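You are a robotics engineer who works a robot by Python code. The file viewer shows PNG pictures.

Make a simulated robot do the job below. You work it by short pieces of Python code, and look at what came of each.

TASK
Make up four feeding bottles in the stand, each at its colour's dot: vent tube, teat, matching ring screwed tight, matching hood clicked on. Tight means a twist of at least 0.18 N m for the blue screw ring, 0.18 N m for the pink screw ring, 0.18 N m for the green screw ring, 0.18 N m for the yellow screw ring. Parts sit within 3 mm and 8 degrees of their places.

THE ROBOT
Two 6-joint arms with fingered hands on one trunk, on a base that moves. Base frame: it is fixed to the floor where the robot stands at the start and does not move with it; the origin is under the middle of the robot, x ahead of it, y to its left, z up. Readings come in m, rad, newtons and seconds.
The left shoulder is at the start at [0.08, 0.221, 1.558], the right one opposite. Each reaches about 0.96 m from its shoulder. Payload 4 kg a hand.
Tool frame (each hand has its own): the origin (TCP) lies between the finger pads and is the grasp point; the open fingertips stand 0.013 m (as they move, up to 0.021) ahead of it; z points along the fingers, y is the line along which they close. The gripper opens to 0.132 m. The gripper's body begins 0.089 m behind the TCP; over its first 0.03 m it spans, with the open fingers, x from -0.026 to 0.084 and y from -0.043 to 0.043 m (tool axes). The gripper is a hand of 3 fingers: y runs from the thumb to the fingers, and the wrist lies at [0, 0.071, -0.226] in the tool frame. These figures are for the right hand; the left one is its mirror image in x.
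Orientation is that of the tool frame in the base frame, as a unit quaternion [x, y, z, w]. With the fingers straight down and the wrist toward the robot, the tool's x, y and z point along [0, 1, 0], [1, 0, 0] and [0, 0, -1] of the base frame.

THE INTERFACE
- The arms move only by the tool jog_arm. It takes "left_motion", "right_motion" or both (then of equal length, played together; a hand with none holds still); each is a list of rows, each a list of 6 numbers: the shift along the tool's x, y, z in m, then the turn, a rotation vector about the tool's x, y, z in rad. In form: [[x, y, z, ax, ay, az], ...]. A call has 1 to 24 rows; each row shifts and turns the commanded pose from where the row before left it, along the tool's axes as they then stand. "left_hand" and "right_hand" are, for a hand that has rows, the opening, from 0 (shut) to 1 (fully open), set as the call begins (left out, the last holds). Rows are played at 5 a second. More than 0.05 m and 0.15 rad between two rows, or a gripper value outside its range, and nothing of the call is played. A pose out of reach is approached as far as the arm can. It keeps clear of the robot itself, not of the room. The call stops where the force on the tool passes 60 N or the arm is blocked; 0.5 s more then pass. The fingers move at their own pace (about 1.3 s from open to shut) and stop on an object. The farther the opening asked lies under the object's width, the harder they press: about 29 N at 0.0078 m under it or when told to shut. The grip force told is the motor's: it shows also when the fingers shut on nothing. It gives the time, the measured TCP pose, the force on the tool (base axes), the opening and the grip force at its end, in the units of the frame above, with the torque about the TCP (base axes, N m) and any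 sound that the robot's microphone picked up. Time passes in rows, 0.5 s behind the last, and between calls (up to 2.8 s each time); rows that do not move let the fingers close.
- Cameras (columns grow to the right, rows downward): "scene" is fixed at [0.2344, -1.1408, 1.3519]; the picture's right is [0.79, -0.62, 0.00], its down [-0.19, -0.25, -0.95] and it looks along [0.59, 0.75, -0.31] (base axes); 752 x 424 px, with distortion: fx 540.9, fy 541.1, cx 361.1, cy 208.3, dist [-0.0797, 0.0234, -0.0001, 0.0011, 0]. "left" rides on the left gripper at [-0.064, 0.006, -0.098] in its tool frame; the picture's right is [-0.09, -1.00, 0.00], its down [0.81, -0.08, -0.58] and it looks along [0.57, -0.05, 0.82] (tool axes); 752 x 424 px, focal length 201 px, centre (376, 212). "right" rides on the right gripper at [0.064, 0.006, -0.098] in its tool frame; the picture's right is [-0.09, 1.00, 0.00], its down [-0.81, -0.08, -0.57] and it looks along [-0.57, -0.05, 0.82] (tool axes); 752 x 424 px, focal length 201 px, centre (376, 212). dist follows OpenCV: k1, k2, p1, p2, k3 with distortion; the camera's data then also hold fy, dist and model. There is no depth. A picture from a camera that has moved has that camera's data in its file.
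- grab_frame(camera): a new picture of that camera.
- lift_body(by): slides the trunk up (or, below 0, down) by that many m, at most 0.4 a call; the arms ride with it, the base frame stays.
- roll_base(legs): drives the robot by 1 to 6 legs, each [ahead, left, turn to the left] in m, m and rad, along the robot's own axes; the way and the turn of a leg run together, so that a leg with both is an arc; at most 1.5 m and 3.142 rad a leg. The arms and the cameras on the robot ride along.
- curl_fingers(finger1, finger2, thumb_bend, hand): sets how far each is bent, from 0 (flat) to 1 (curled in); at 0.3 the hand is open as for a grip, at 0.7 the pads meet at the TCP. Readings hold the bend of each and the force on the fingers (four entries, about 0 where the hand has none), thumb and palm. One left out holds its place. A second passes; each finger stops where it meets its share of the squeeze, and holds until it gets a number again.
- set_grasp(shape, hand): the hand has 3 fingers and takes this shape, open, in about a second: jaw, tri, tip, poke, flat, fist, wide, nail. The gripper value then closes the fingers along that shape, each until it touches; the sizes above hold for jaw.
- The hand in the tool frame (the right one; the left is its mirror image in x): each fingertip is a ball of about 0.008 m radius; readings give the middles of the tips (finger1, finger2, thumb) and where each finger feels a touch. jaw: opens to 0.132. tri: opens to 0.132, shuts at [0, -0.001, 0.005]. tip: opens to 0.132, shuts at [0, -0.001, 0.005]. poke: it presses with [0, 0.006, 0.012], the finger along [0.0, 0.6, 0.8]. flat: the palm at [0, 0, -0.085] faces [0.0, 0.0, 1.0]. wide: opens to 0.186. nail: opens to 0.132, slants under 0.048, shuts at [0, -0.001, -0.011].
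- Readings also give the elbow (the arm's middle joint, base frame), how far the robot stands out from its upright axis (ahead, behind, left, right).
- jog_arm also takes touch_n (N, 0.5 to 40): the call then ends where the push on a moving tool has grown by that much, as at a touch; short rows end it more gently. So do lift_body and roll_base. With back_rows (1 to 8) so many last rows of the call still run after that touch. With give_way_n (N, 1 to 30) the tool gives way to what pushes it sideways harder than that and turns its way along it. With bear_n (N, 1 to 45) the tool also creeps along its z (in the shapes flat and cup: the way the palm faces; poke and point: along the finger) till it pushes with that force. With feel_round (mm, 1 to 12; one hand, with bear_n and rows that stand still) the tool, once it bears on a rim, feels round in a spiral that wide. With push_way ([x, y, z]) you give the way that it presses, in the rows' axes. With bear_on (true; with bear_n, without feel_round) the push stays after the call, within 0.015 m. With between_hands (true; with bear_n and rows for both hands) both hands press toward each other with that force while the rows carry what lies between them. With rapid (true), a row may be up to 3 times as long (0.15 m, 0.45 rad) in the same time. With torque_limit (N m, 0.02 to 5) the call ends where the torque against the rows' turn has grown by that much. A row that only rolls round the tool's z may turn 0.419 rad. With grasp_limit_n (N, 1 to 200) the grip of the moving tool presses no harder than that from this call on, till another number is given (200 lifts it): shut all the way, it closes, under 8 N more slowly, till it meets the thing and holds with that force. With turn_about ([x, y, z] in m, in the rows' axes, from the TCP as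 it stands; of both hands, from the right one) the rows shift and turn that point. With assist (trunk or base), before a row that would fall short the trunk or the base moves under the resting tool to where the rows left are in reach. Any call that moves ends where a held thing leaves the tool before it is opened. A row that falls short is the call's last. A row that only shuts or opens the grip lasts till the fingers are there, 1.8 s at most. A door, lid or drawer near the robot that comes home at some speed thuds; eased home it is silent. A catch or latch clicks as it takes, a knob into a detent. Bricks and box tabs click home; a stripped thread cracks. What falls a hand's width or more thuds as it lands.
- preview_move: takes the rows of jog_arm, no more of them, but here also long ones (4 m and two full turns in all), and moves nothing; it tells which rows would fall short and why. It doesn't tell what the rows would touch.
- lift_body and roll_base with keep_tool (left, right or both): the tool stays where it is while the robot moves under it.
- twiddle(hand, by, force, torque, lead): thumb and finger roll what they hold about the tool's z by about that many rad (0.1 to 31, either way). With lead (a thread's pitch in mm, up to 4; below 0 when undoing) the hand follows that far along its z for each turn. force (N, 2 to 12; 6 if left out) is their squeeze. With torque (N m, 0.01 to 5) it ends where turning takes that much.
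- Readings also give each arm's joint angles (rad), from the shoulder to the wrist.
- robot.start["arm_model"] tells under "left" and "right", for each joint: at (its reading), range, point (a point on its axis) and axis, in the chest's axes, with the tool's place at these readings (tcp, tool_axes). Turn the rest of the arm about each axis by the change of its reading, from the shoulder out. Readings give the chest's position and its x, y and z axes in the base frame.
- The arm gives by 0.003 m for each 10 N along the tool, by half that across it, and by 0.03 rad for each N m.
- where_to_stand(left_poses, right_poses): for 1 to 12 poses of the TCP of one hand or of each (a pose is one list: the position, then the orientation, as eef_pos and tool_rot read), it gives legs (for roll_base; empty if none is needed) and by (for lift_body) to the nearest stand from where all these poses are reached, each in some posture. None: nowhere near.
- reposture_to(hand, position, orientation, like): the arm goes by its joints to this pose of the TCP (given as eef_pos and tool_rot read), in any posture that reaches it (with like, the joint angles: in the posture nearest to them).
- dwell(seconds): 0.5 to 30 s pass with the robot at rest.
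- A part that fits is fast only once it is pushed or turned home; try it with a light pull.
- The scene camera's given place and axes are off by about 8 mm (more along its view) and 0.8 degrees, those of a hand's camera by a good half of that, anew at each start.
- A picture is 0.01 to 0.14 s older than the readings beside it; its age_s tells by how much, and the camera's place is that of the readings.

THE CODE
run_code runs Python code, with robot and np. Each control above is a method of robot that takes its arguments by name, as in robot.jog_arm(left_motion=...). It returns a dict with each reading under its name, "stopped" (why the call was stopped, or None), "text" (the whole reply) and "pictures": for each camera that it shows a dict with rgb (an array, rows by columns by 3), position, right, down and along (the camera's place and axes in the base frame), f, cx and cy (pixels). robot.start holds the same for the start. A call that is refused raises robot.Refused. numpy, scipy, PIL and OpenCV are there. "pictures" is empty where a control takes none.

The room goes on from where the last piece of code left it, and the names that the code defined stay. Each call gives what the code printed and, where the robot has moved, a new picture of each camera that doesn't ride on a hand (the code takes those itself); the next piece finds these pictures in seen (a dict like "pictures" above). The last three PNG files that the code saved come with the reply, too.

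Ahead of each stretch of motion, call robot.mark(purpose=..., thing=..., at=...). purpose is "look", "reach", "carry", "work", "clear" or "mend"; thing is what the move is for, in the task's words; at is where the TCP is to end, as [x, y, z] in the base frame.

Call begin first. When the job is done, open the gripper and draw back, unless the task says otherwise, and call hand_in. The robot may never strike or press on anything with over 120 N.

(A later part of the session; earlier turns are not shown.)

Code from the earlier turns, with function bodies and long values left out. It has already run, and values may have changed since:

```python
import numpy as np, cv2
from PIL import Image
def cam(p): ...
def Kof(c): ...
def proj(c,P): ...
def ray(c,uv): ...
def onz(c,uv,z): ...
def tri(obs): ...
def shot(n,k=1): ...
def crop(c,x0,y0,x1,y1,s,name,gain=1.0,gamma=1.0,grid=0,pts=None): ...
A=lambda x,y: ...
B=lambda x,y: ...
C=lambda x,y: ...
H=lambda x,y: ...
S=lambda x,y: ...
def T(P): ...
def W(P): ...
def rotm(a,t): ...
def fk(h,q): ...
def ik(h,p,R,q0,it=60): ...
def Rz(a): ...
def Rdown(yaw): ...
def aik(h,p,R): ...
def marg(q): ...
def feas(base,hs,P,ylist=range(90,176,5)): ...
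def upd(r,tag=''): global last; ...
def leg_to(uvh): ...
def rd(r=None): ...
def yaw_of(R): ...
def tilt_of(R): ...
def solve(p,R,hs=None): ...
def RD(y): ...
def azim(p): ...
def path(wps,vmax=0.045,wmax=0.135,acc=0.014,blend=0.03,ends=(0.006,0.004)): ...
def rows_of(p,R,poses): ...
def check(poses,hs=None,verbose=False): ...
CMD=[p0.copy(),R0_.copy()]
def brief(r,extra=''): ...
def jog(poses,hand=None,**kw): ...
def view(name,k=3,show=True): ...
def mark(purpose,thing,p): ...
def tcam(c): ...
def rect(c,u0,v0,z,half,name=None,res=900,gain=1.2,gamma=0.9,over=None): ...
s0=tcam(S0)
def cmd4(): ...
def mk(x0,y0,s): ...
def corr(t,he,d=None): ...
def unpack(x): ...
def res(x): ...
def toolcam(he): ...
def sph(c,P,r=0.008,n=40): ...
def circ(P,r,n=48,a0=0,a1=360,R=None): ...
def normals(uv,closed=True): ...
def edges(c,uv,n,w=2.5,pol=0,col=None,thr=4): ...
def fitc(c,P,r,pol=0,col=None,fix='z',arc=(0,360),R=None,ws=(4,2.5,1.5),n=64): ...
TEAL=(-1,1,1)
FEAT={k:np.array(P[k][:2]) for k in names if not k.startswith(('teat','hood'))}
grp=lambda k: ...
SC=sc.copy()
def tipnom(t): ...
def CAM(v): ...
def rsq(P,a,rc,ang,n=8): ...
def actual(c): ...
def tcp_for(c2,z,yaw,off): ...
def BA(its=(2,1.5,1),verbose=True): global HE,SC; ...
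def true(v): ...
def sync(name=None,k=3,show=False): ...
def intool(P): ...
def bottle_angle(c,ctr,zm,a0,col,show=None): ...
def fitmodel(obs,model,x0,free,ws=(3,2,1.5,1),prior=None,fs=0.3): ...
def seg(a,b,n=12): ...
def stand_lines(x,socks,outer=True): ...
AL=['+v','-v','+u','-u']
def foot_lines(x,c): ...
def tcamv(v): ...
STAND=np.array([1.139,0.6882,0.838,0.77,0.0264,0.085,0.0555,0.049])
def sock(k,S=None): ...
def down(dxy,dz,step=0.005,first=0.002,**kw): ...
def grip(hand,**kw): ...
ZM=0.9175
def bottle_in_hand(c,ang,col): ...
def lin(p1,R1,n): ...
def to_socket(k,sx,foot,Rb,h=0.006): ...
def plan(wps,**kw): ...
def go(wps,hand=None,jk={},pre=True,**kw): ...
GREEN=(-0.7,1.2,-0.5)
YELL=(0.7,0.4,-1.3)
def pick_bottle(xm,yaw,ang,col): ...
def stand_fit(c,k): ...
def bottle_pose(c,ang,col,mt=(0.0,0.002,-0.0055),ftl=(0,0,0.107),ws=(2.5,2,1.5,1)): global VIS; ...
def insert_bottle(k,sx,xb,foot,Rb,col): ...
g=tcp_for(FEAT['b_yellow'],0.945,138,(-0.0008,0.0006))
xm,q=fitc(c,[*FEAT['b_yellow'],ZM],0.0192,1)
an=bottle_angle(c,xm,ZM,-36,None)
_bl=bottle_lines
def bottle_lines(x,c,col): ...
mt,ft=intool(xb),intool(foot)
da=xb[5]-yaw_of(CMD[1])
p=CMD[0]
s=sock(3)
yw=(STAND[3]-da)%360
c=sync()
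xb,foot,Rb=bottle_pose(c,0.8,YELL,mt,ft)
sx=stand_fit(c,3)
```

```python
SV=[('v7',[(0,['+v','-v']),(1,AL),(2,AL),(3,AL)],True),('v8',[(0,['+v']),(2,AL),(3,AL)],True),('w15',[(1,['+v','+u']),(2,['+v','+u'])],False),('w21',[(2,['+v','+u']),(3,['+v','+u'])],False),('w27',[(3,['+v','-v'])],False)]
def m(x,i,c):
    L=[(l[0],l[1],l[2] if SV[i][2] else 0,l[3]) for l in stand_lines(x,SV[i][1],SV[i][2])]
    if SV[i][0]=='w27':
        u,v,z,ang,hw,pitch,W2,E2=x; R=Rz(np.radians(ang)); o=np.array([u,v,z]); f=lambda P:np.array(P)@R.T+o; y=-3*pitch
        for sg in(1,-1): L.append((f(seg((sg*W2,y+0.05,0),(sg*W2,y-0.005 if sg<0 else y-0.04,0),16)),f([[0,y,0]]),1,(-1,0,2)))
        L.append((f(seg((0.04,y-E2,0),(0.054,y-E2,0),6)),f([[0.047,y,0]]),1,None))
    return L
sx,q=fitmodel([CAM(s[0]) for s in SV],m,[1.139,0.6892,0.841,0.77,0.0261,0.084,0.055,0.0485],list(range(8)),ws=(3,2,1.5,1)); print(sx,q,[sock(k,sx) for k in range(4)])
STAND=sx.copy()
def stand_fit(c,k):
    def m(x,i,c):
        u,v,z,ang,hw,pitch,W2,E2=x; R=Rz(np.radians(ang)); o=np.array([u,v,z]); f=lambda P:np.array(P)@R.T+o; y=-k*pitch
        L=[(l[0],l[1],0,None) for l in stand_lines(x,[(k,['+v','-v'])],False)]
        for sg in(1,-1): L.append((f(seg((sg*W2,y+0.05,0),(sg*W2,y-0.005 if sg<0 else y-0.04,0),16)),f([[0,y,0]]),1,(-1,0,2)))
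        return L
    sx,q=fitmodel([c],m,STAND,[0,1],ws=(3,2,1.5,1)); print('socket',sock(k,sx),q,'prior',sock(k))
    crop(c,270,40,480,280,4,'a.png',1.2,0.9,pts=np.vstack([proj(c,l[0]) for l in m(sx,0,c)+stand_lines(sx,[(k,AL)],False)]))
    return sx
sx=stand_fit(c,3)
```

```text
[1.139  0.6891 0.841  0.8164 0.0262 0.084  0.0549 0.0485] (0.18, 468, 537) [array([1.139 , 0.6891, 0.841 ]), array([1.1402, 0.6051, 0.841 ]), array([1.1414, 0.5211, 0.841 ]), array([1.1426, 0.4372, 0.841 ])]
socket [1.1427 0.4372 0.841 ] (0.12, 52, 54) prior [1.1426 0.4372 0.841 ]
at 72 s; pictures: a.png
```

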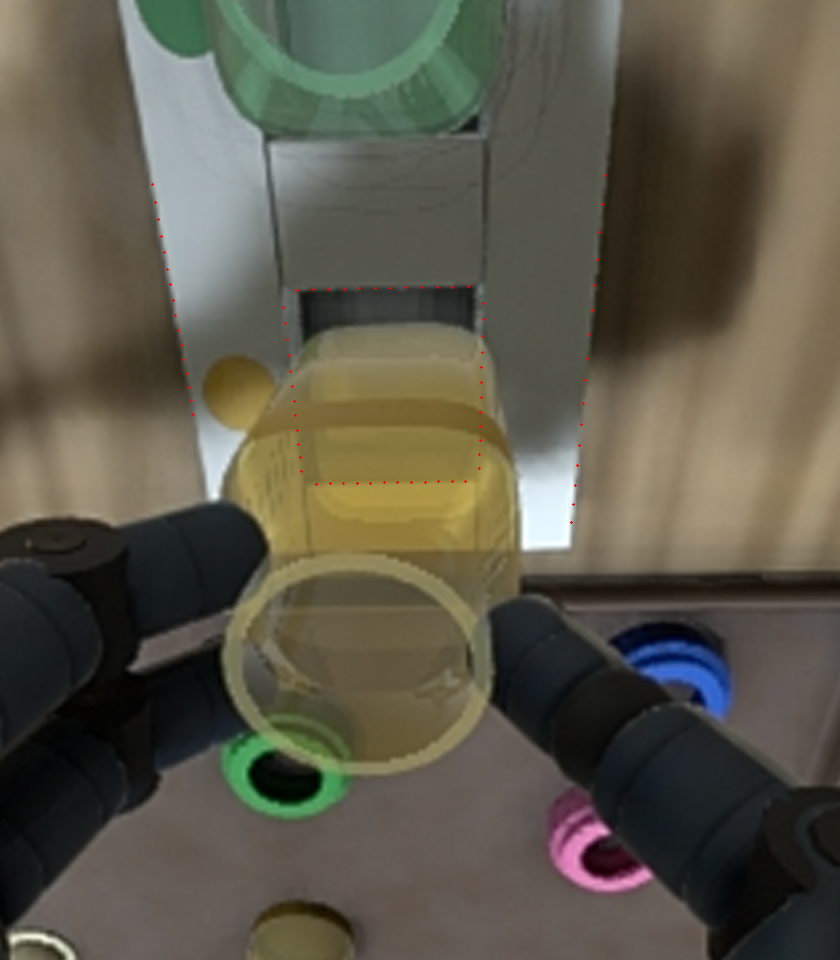

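```python
insert_bottle(3,sx,xb,foot,Rb,YELL)
```

```text
{'margin': np.float64(0.27), 'forearm_low': np.float64(1.021), 'dq': np.float64(0.02), 'n': 3}
t=72.7 p=[1.1428 0.4367 0.9519] yaw=172.9 tilt=[-1.52  0.25] dcmd=[-1.   0.5 -0.2] F=[-0.4 -0.2 -0.3] M=[-0.01  0.03  0.01] w=0.0315 g=10.4 chestz=1.3568 stop=None 
   | left joints allow a turn about the tool's z of: [1.047, -0.175]
w28 pose [1.1433 0.4365 0.9517] 172.87 [-1.45  0.33] dcmd [-0.5  0.3 -0.4]
mouth [1.1425 0.4377 0.9592] tool [-0.0011  0.0012 -0.0075] foot [1.1418 0.437  0.8467] tool [ 0.     -0.0011  0.105 ] tilt [-0.38  0.36] ang 0.69 (0.18, 89, 101)
socket [1.1431 0.4371 0.841 ] (0.14, 52, 54) prior [1.1426 0.4372 0.841 ]
error [ 1.3246  0.0618 -5.7392]
t=75.4 p=[1.145  0.4361 0.9162] yaw=172.9 tilt=[-1.52  0.25] dcmd=[ 0.3 -0.5  6.5] F=[-0.6 -0.3  1. ] M=[-0.02  0.    0.  ] w=0.0321 g=11.1 chestz=1.3567 stop=stopped in row 10 (left hand): the force on the tool changed by as much as was asked; the commanded pose now lies on the row's line, as far along as the tool got 
   | left joints allow a turn about the tool's z of: [1.047, -0.175]
   | stopped in row 10 (left hand): the force on the tool changed by as much as was asked; the commanded pose now lies on the row's line, as far along as the tool got
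w29 pose [1.1451 0.4363 0.9161] 172.89 [-1.54  0.3 ] dcmd [ 0.5 -0.3  6.4]
foot [1.1434 0.4367 0.8111]
at 75 s; pictures: scene, b.png, a.png
```

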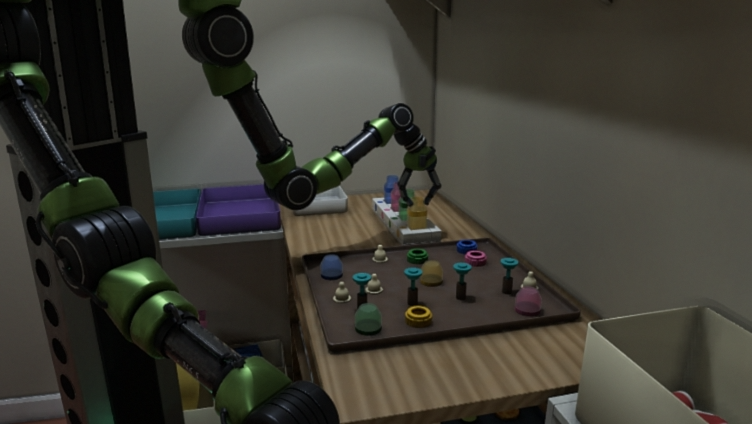

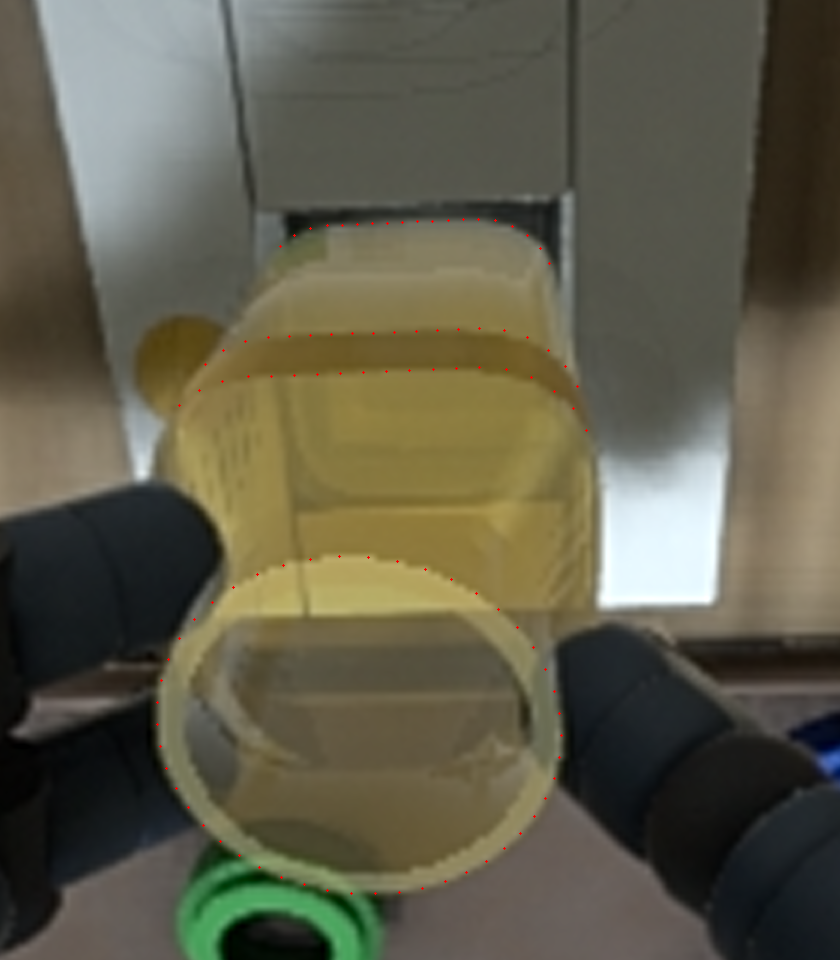

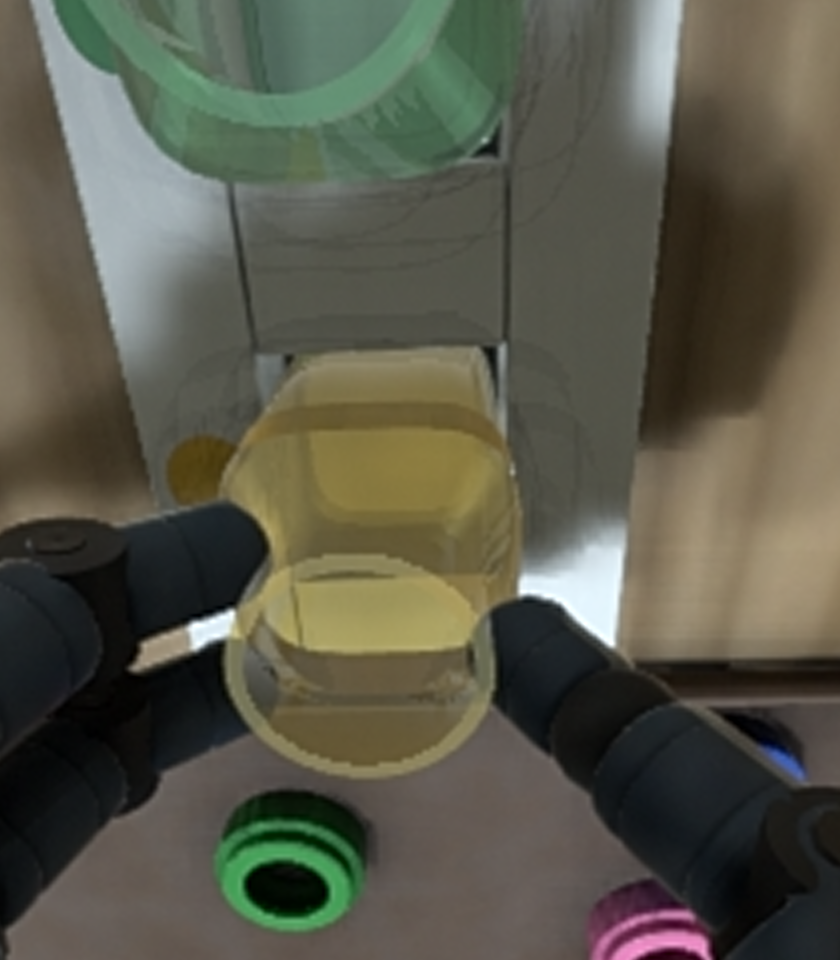

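```python
def sideview(c,ctr,z0,z1,half,res=12000,gain=1.4):
    """resample onto the vertical plane through the axis that faces the camera"""
    d=np.array(ctr[:2])-c['position'][:2]; d/=np.linalg.norm(d); t=np.array([d[1],-d[0],0])
    xs=np.arange(-half,half,1/res); zs=np.arange(z1,z0,-1/res)
    X=np.array([ctr[0],ctr[1],0])+xs[None,:,None]*t+zs[:,None,None]*np.array([0,0,1.])
    uv=proj(c,X.reshape(-1,3)).astype(np.float32).reshape(len(zs),len(xs),2)
    o=cv2.remap(np.asarray(c['rgb'],np.float32),uv[...,0],uv[...,1],cv2.INTER_CUBIC); o=(np.clip(o*gain/255,0,1)**0.85*255).astype(np.uint8).copy()
    for z in np.arange(np.ceil(z0*100)/100,z1,0.01):
        y=int((z1-z)*res); cv2.line(o,(0,y),(14,y),(255,255,0),1); cv2.putText(o,'%.2f'%z,(15,y+4),0,0.4,(255,255,0),1)
    el=np.degrees(np.arctan2(c['position'][2]-(z0+z1)/2,np.linalg.norm(np.array(ctr[:2])-c['position'][:2]))); cv2.putText(o,'el %.0f'%el,(100,15),0,0.5,(255,255,255),1)
    return o
cS=corr(s0,SC)
ims=[sideview(cS,FEAT['vent2'],0.795,0.9,0.025,9000),sideview(CAM('L1'),FEAT['vent2'],0.795,0.9,0.025,9000),sideview(CAM('w18'),FEAT['vent4'],0.795,0.9,0.025,9000),sideview(CAM('w18'),FEAT['vent3'],0.795,0.9,0.025,9000)]
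Image.fromarray(np.hstack(ims)).save('a.png')
t3=(1.0072,0.307); t4=(1.296,0.069)
ims=[sideview(cS,(0.8745,0.1135),0.795,0.86,0.028,8000),sideview(CAM('v7'),t3,0.795,0.86,0.028,8000),sideview(CAM('w18'),t4,0.795,0.86,0.028,8000),sideview(CAM('v4'),t3,0.795,0.86,0.028,8000)]
ims2=[sideview(cS,FEAT['ring_yellow'],0.795,0.86,0.028,8000),sideview(CAM('v7'),FEAT['ring_green'],0.795,0.86,0.028,8000),sideview(cS,(0.903,-0.021),0.795,0.86,0.028,8000),sideview(CAM('L1'),(0.903,-0.021),0.795,0.86,0.028,8000)]
Image.fromarray(np.vstack([np.hstack(ims),np.hstack(ims2)])).save('b.png')
c=CAM('v10'); print(fitc(c,[*FEAT['vent3'],0.881],0.019,1,TEAL)); crop(c,235,20,335,115,10,'c.png',1.0,1.2)
```

```text
(array([1.1289, 0.0616, 0.881 , 0.0188]), (0.08, 64))
at 75 s; pictures: a.png, b.png, c.png
```

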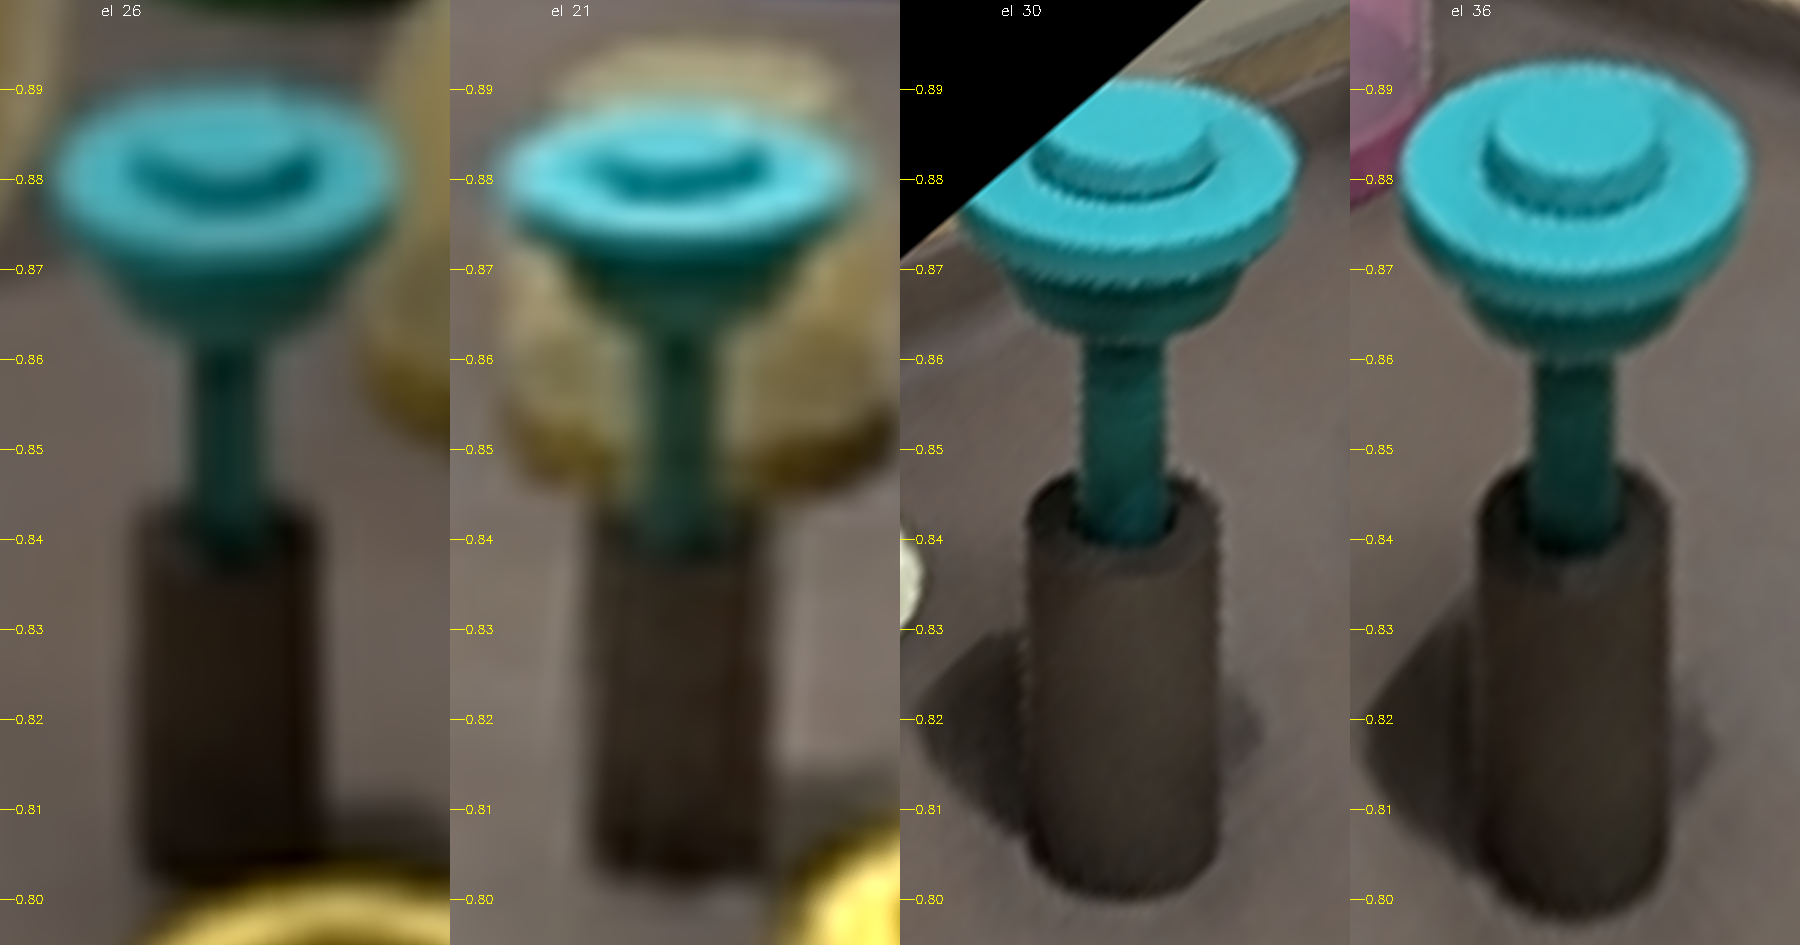

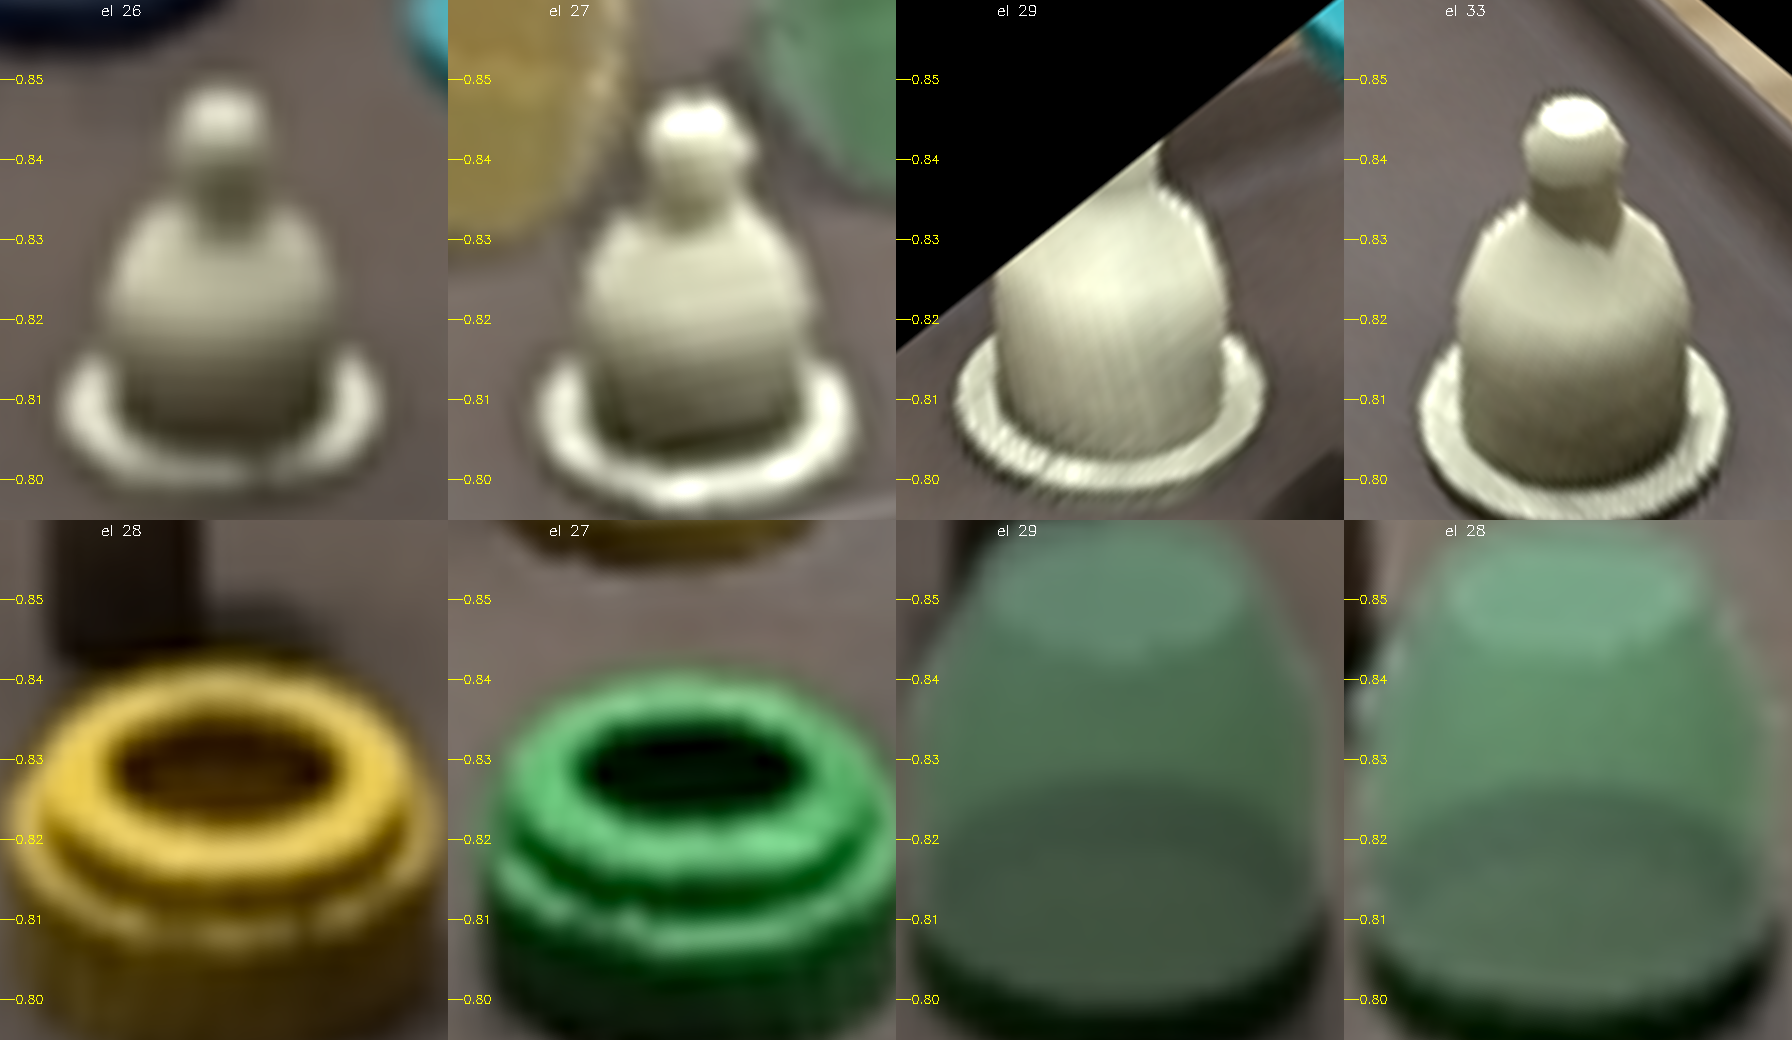

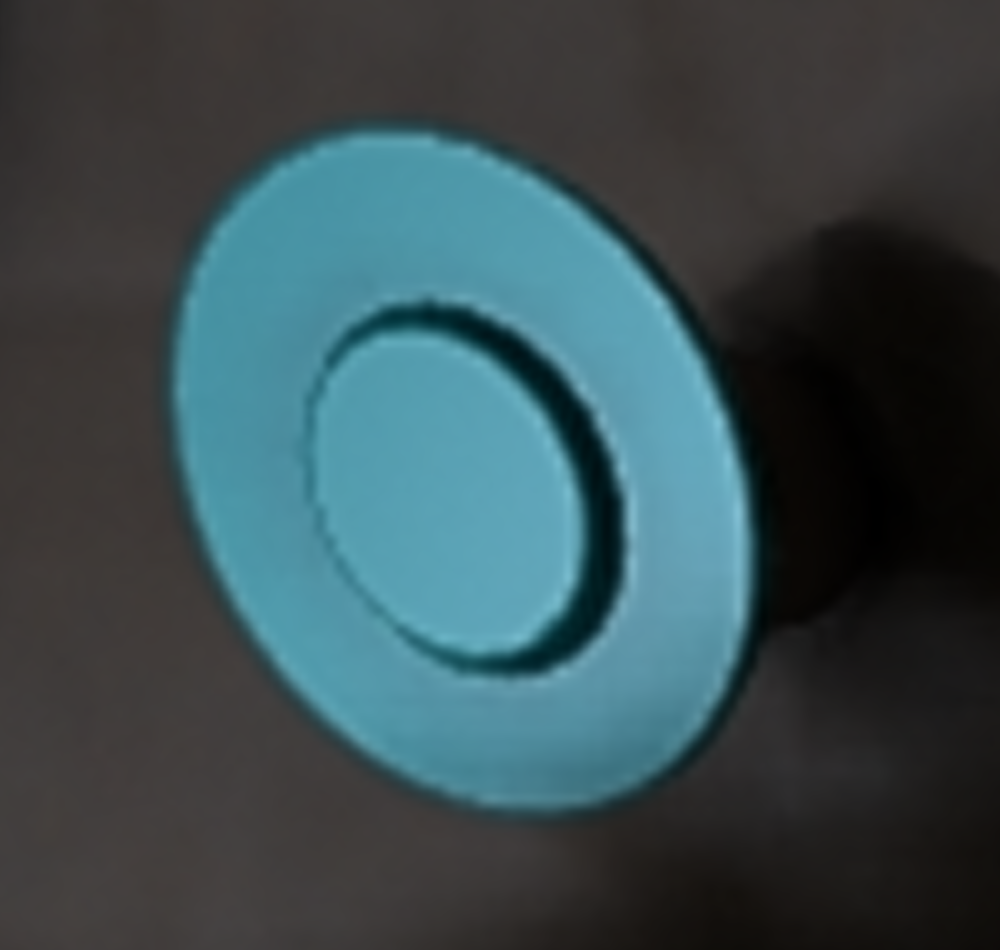

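```python
ZV=0.881
mark('clear','yellow bottle',(*CMD[0][:2],0.96))
r=grip(0.44)
g=tcp_for(FEAT['vent4'],0.915,135,(-0.0003,0.001))
mark('reach','vent tube',(g[0],g[1],0.884))
p=CMD[0]
r=go([(p[0],p[1],0.962,172),(g[0]-0.005,g[1]+0.02,0.94,137),g],blend=0.03)
c=sync(show='a.png')
xm,q=fitc(c,[*FEAT['vent4'],ZV],0.019,1,TEAL); print('flange',xm,q,intool(xm))
crop(c,290,90,450,250,6,'b.png',1.1,1.0,pts=proj(c,circ(xm[:3],xm[3])))
```

```text
t=76.8 p=[1.1446 0.4354 0.9149] yaw=172.9 tilt=[-1.52  0.25] dcmd=[-0.6 -0.9 -1.2] F=[ 0.5 -0.3  0.4] M=[-0.02 -0.01  0.  ] w=0.0573 g=0.1 chestz=1.3568 stop=None 
   | left joints allow a turn about the tool's z of: [1.047, -0.175]
{'margin': np.float64(0.286), 'forearm_low': np.float64(1.017), 'dq': np.float64(0.08), 'n': 13}
t=80.1 p=[1.2385 0.0597 0.9162] yaw=134.8 tilt=[ 0.13 -0.19] dcmd=[-0.4 -1.9  1.2] F=[ 0.7 -0.7 -0.2] M=[-0.   -0.02 -0.01] w=0.0575 g=0.0 chestz=1.3581 stop=None 
   | left joints allow a turn about the tool's z of: [1.571, -0.349]
w30 pose [1.2386 0.0608 0.9161] 134.8 [ 0.17 -0.2 ] dcmd [-0.4 -0.7  1.1]
flange [1.2394 0.0638 0.881  0.019 ] (0.11, 24) [-0.0027  0.0017  0.0351]
at 80 s; pictures: scene, a.png, b.png
```

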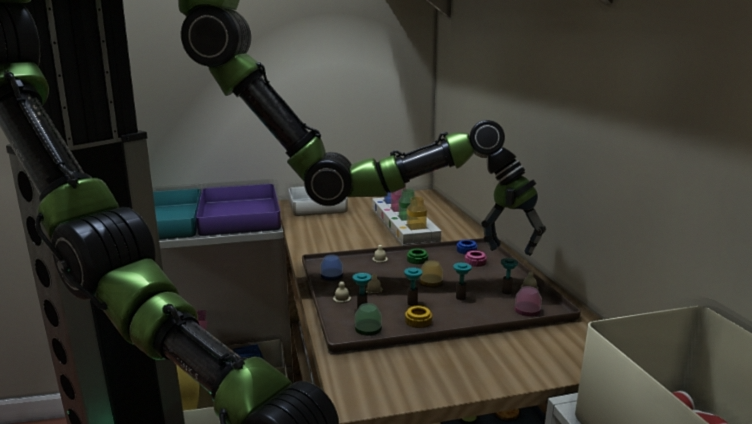

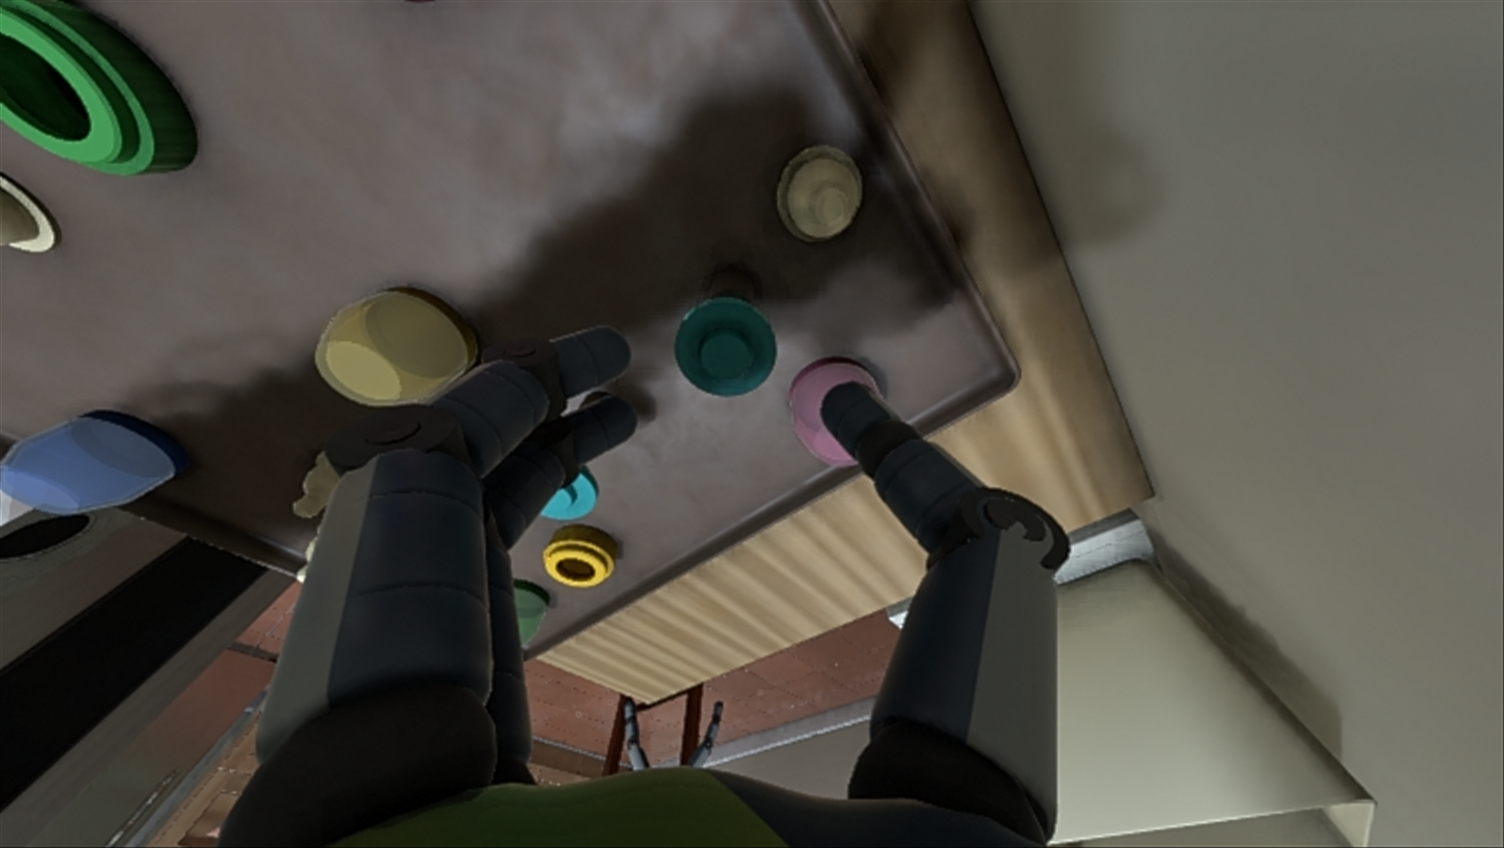

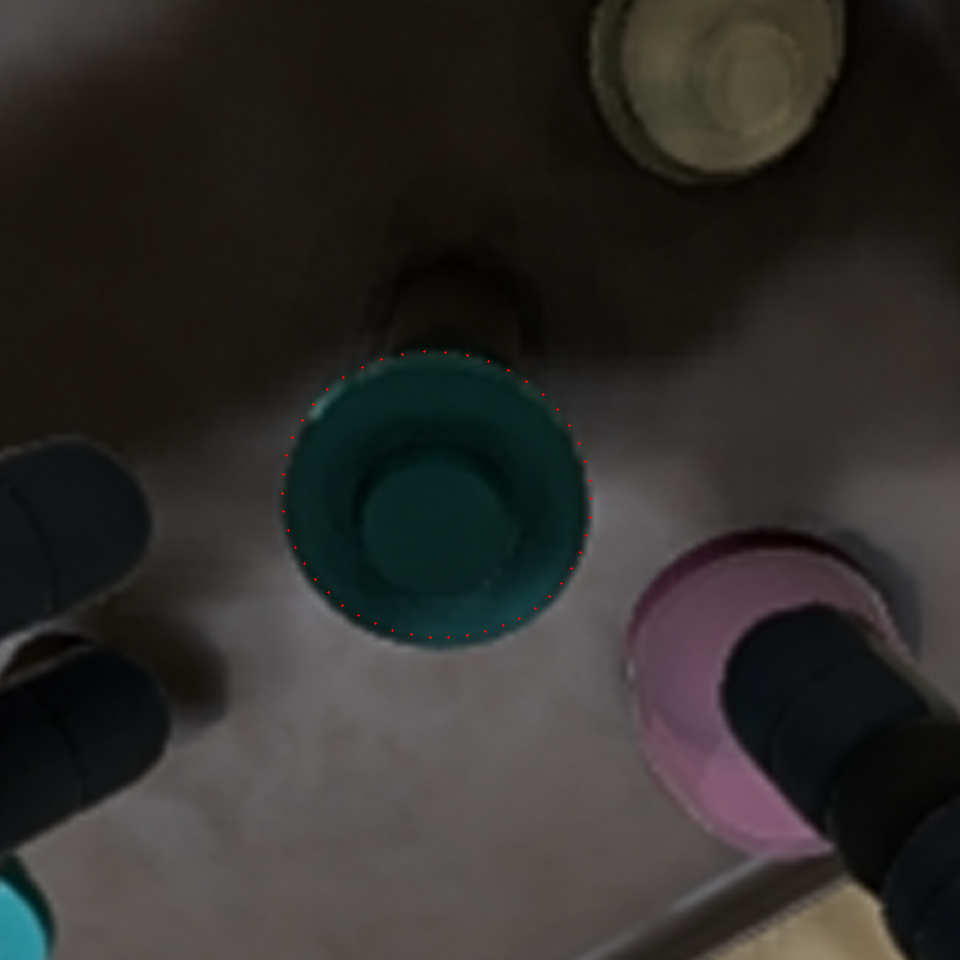

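```python
TEALC=(-2,1,1)
def cyl_lines(P,r,h,c,pol,col,R=np.eye(3),r2=None,n=24,gap=6):
    """outline of a short upright cylinder whose top centre is P"""
    d=R.T@(c['position']-P); a=np.degrees(np.arctan2(d[1],d[0])); r2=r2 or r
    hv=np.degrees(np.arccos(min(0.99,r/max(np.hypot(d[0],d[1]),1e-6))))
    return [(circ(P,r,int(n*1.4),a+hv+gap,a+360-hv-gap,R=R),[P],pol,col),(circ(P-R[:,2]*h,r2,n,a-hv+gap,a+hv-gap,R=R),[P-R[:,2]*h],pol,col)]
def fit_cyl(c,P,r,h,pol,col,free=(0,1),ws=(4,2.5,1.5,1),name='b.png',zs=None,box=(290,90,450,250,6),gain=1.5):
    P0=np.array(P,float)
    x,q=fitmodel([c],lambda x,i,c:cyl_lines(x[:3],x[3],h,c,pol,col),[*P,r],list(free),ws=ws,prior=(lambda x:np.array([(x[2]-P0[2])/zs])) if zs else None)
    if name: crop(c,*box,name,gain,0.9,pts=np.vstack([proj(c,l[0]) for l in cyl_lines(x[:3],x[3],h,c,pol,col)]))
    return x,q
xm,q=fit_cyl(c,[*FEAT['vent4'],ZV],0.019,0.0035,1,TEALC,free=(0,1,3)); print(xm,q,intool(xm))
g=tcp_for(xm,0.884,135,(-0.0003,0.001))
r=go([(g[0],g[1],0.90,135),g],blend=0.01)
c=sync(); x,q=fit_cyl(c,xm[:3],0.019,0.0035,1,TEALC,free=(0,1,3)); print('before closing',x,intool(x),q)
```

```text
[1.2385 0.0629 0.881  0.0189] (0.18, 53, 57) [-0.0015  0.0017  0.0351]
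{'margin': np.float64(0.386), 'forearm_low': np.float64(1.057), 'dq': np.float64(0.04), 'n': 3}
t=81.1 p=[1.2369 0.0618 0.8851] yaw=135.3 tilt=[ 0.17 -0.44] dcmd=[-2.2 -0.2  1.1] F=[-0.1  0.5 -0.5] M=[0.02 0.05 0.01] w=0.0575 g=0.0 chestz=1.3581 stop=None 
   | left joints allow a turn about the tool's z of: [1.92, -0.349]
w31 pose [1.2371 0.0619 0.8858] 135.24 [ 0.22 -0.37] dcmd [-1.9 -0.1  1.8]
before closing [1.2381 0.0629 0.881  0.0191] [-0.0014 -0.      0.0048] (0.25, 52, 57)
at 81 s; pictures: scene, b.png
```

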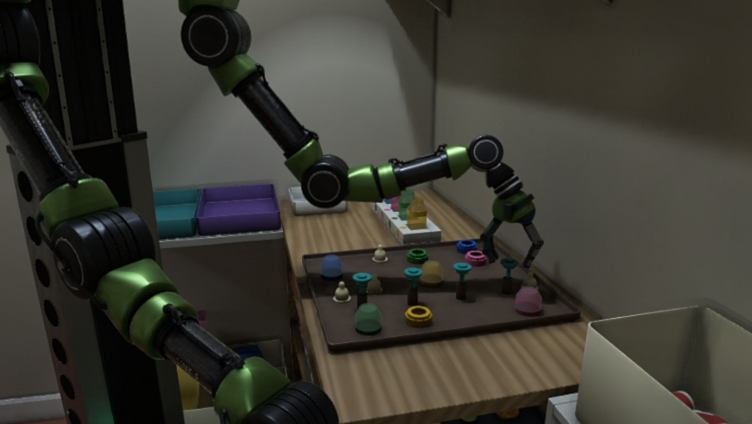

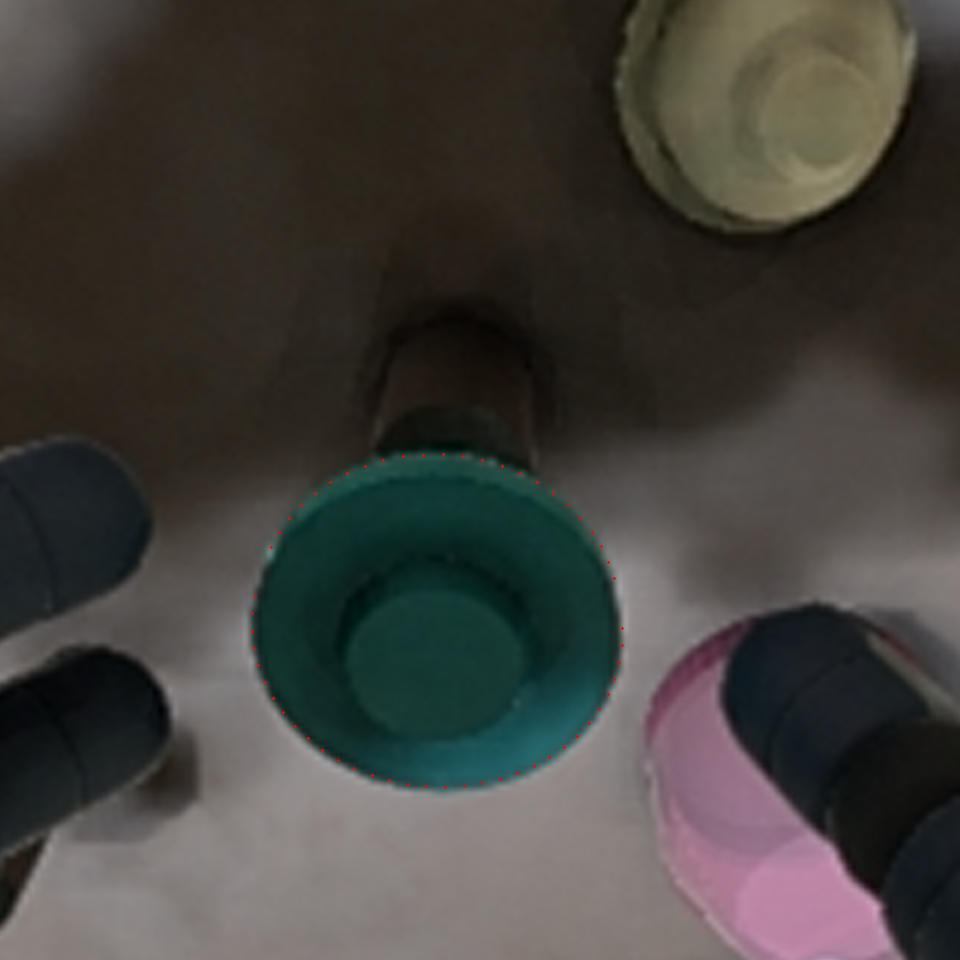

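```python
def close_on(x,off,limit,n=7,hand=0.0):
    d=intool(x)-np.array(off); p=CMD[0]+CMD[1]@d; R=CMD[1].copy(); print('correction',(d*1000).round(1))
    assert np.linalg.norm(d)<0.006
    r=jog([(p,R)]*n,hand=hand,grasp_limit_n=limit); print(r['left_finger forces'],r['left_fingertips'],r.get('left_touch')); return r
r=close_on(x,(-0.0003,0.001,0.0028),8)
c=sync(); x,q=fit_cyl(c,CMD[0]+CMD[1]@[0,0.001,0.0025],0.019,0.0035,1,TEALC,free=(0,1,2),zs=0.002); print('held',x,intool(x),q)
```

```text
correction [-1.1 -1.   2. ]
t=82.7 p=[1.2393 0.0616 0.8826] yaw=135.3 tilt=[ 0.17 -0.44] dcmd=[ 0.7 -0.3 -1.2] F=[-0.4  0.1 -0.2] M=[0.04 0.02 0.03] w=0.0316 g=8.5 chestz=1.3581 stop=None 
   | left joints allow a turn about the tool's z of: [1.92, -0.349]
[3.0, 4.0, 0.0, 0.0, 6.7, 0.0] [[-0.0126, 0.0226, 0.005], [0.0116, 0.0235, 0.0059], [-0.0003, -0.0234, 0.0036]] [[-0.0086, 0.018, 0.0049], [0.0098, 0.0178, 0.0044], [-0.0001, -0.0169, 0.0039]]
w32 pose [1.2394 0.0619 0.883 ] 135.29 [ 0.13 -0.35] dcmd [ 0.8 -0.1 -0.8]
held [1.2387 0.0625 0.8816 0.019 ] [0.     0.001  0.0014] (0.27, 38, 45)
at 83 s; pictures: scene, b.png
```

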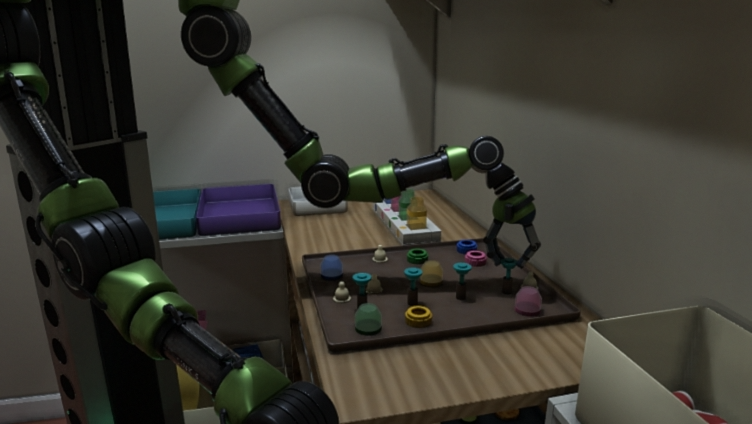

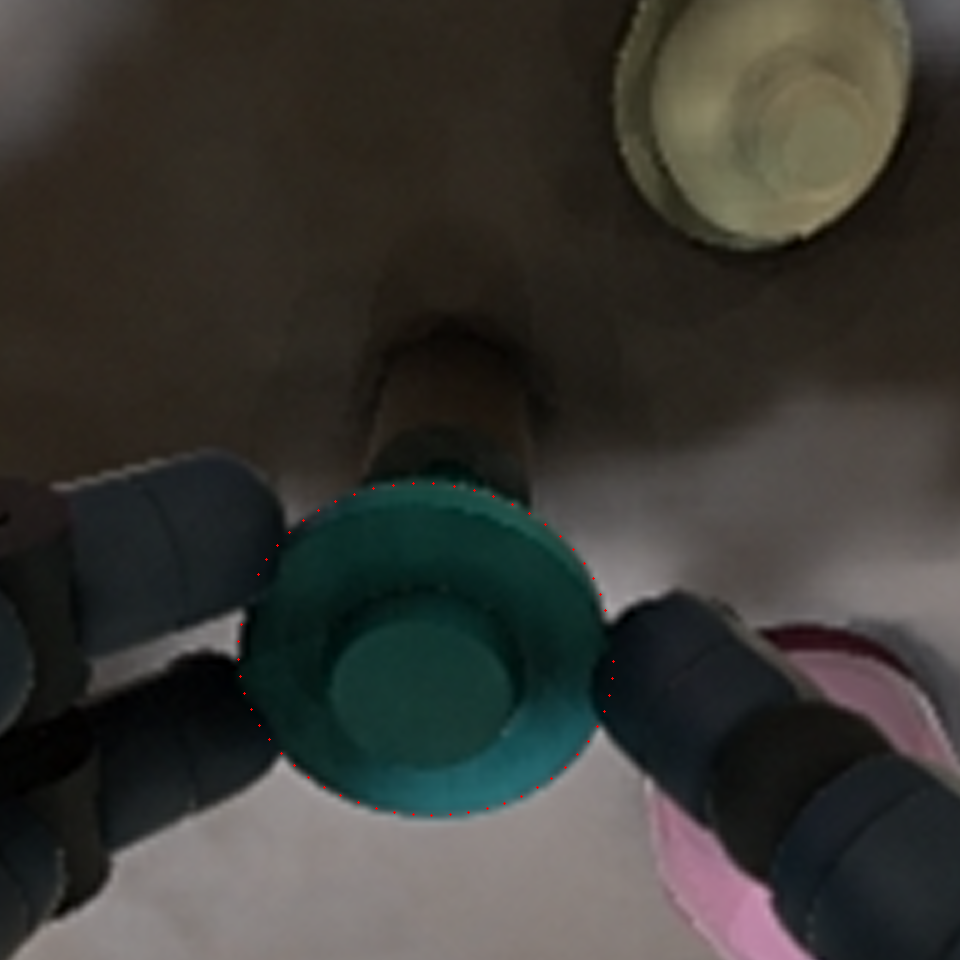

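```python
ZS=0.9235
MOUTH={k:sock(k)[:2].copy() for k in range(4)}
p=CMD[0]; s=MOUTH[0]
mark('carry','vent tube into the blue bottle',(s[0],s[1],0.93))
r=go([(p[0],p[1],0.985,135),(1.18,0.33,1.018,152),(s[0],s[1],1.015,172)],blend=[0.045,0.06])
c=sync(show='a.png')
x,q=fit_cyl(c,CMD[0]+CMD[1]@[0,0.001,0.0015],0.019,0.0035,1,TEALC,free=(0,1,2),zs=0.002,box=(300,70,440,240,6),gain=1.1); print('held',x,intool(x),q)
xm,q=fitc(c,[*s,ZS],0.0192,0,None,ws=(3,2,1.5,1)); print('mouth',xm,q)
crop(c,320,90,420,190,9,'c.png',1.1,0.9,pts=proj(c,circ(xm[:3],xm[3])))
```

```text
{'margin': np.float64(0.243), 'forearm_low': np.float64(1.044), 'dq': np.float64(0.1), 'n': 20}
t=87.1 p=[1.1434 0.6886 1.0168] yaw=171.7 tilt=[0.11 0.34] dcmd=[ 4.5 -0.5  1.8] F=[-0.1 -0.6 -0.8] M=[0.   0.02 0.02] w=0.0318 g=8.1 chestz=1.3567 stop=None 
   | left joints allow a turn about the tool's z of: [0.873, -0.698]
w33 pose [1.1434 0.6896 1.0172] 171.73 [0.12 0.38] dcmd [4.4 0.5 2.2]
held [1.1426 0.6889 1.0155 0.019 ] [0.0008 0.0007 0.0017] (0.27, 30, 42)
mouth [1.1395 0.6899 0.9235 0.0193] (0.31, 42)
at 87 s; pictures: scene, a.png, b.png, c.png
```

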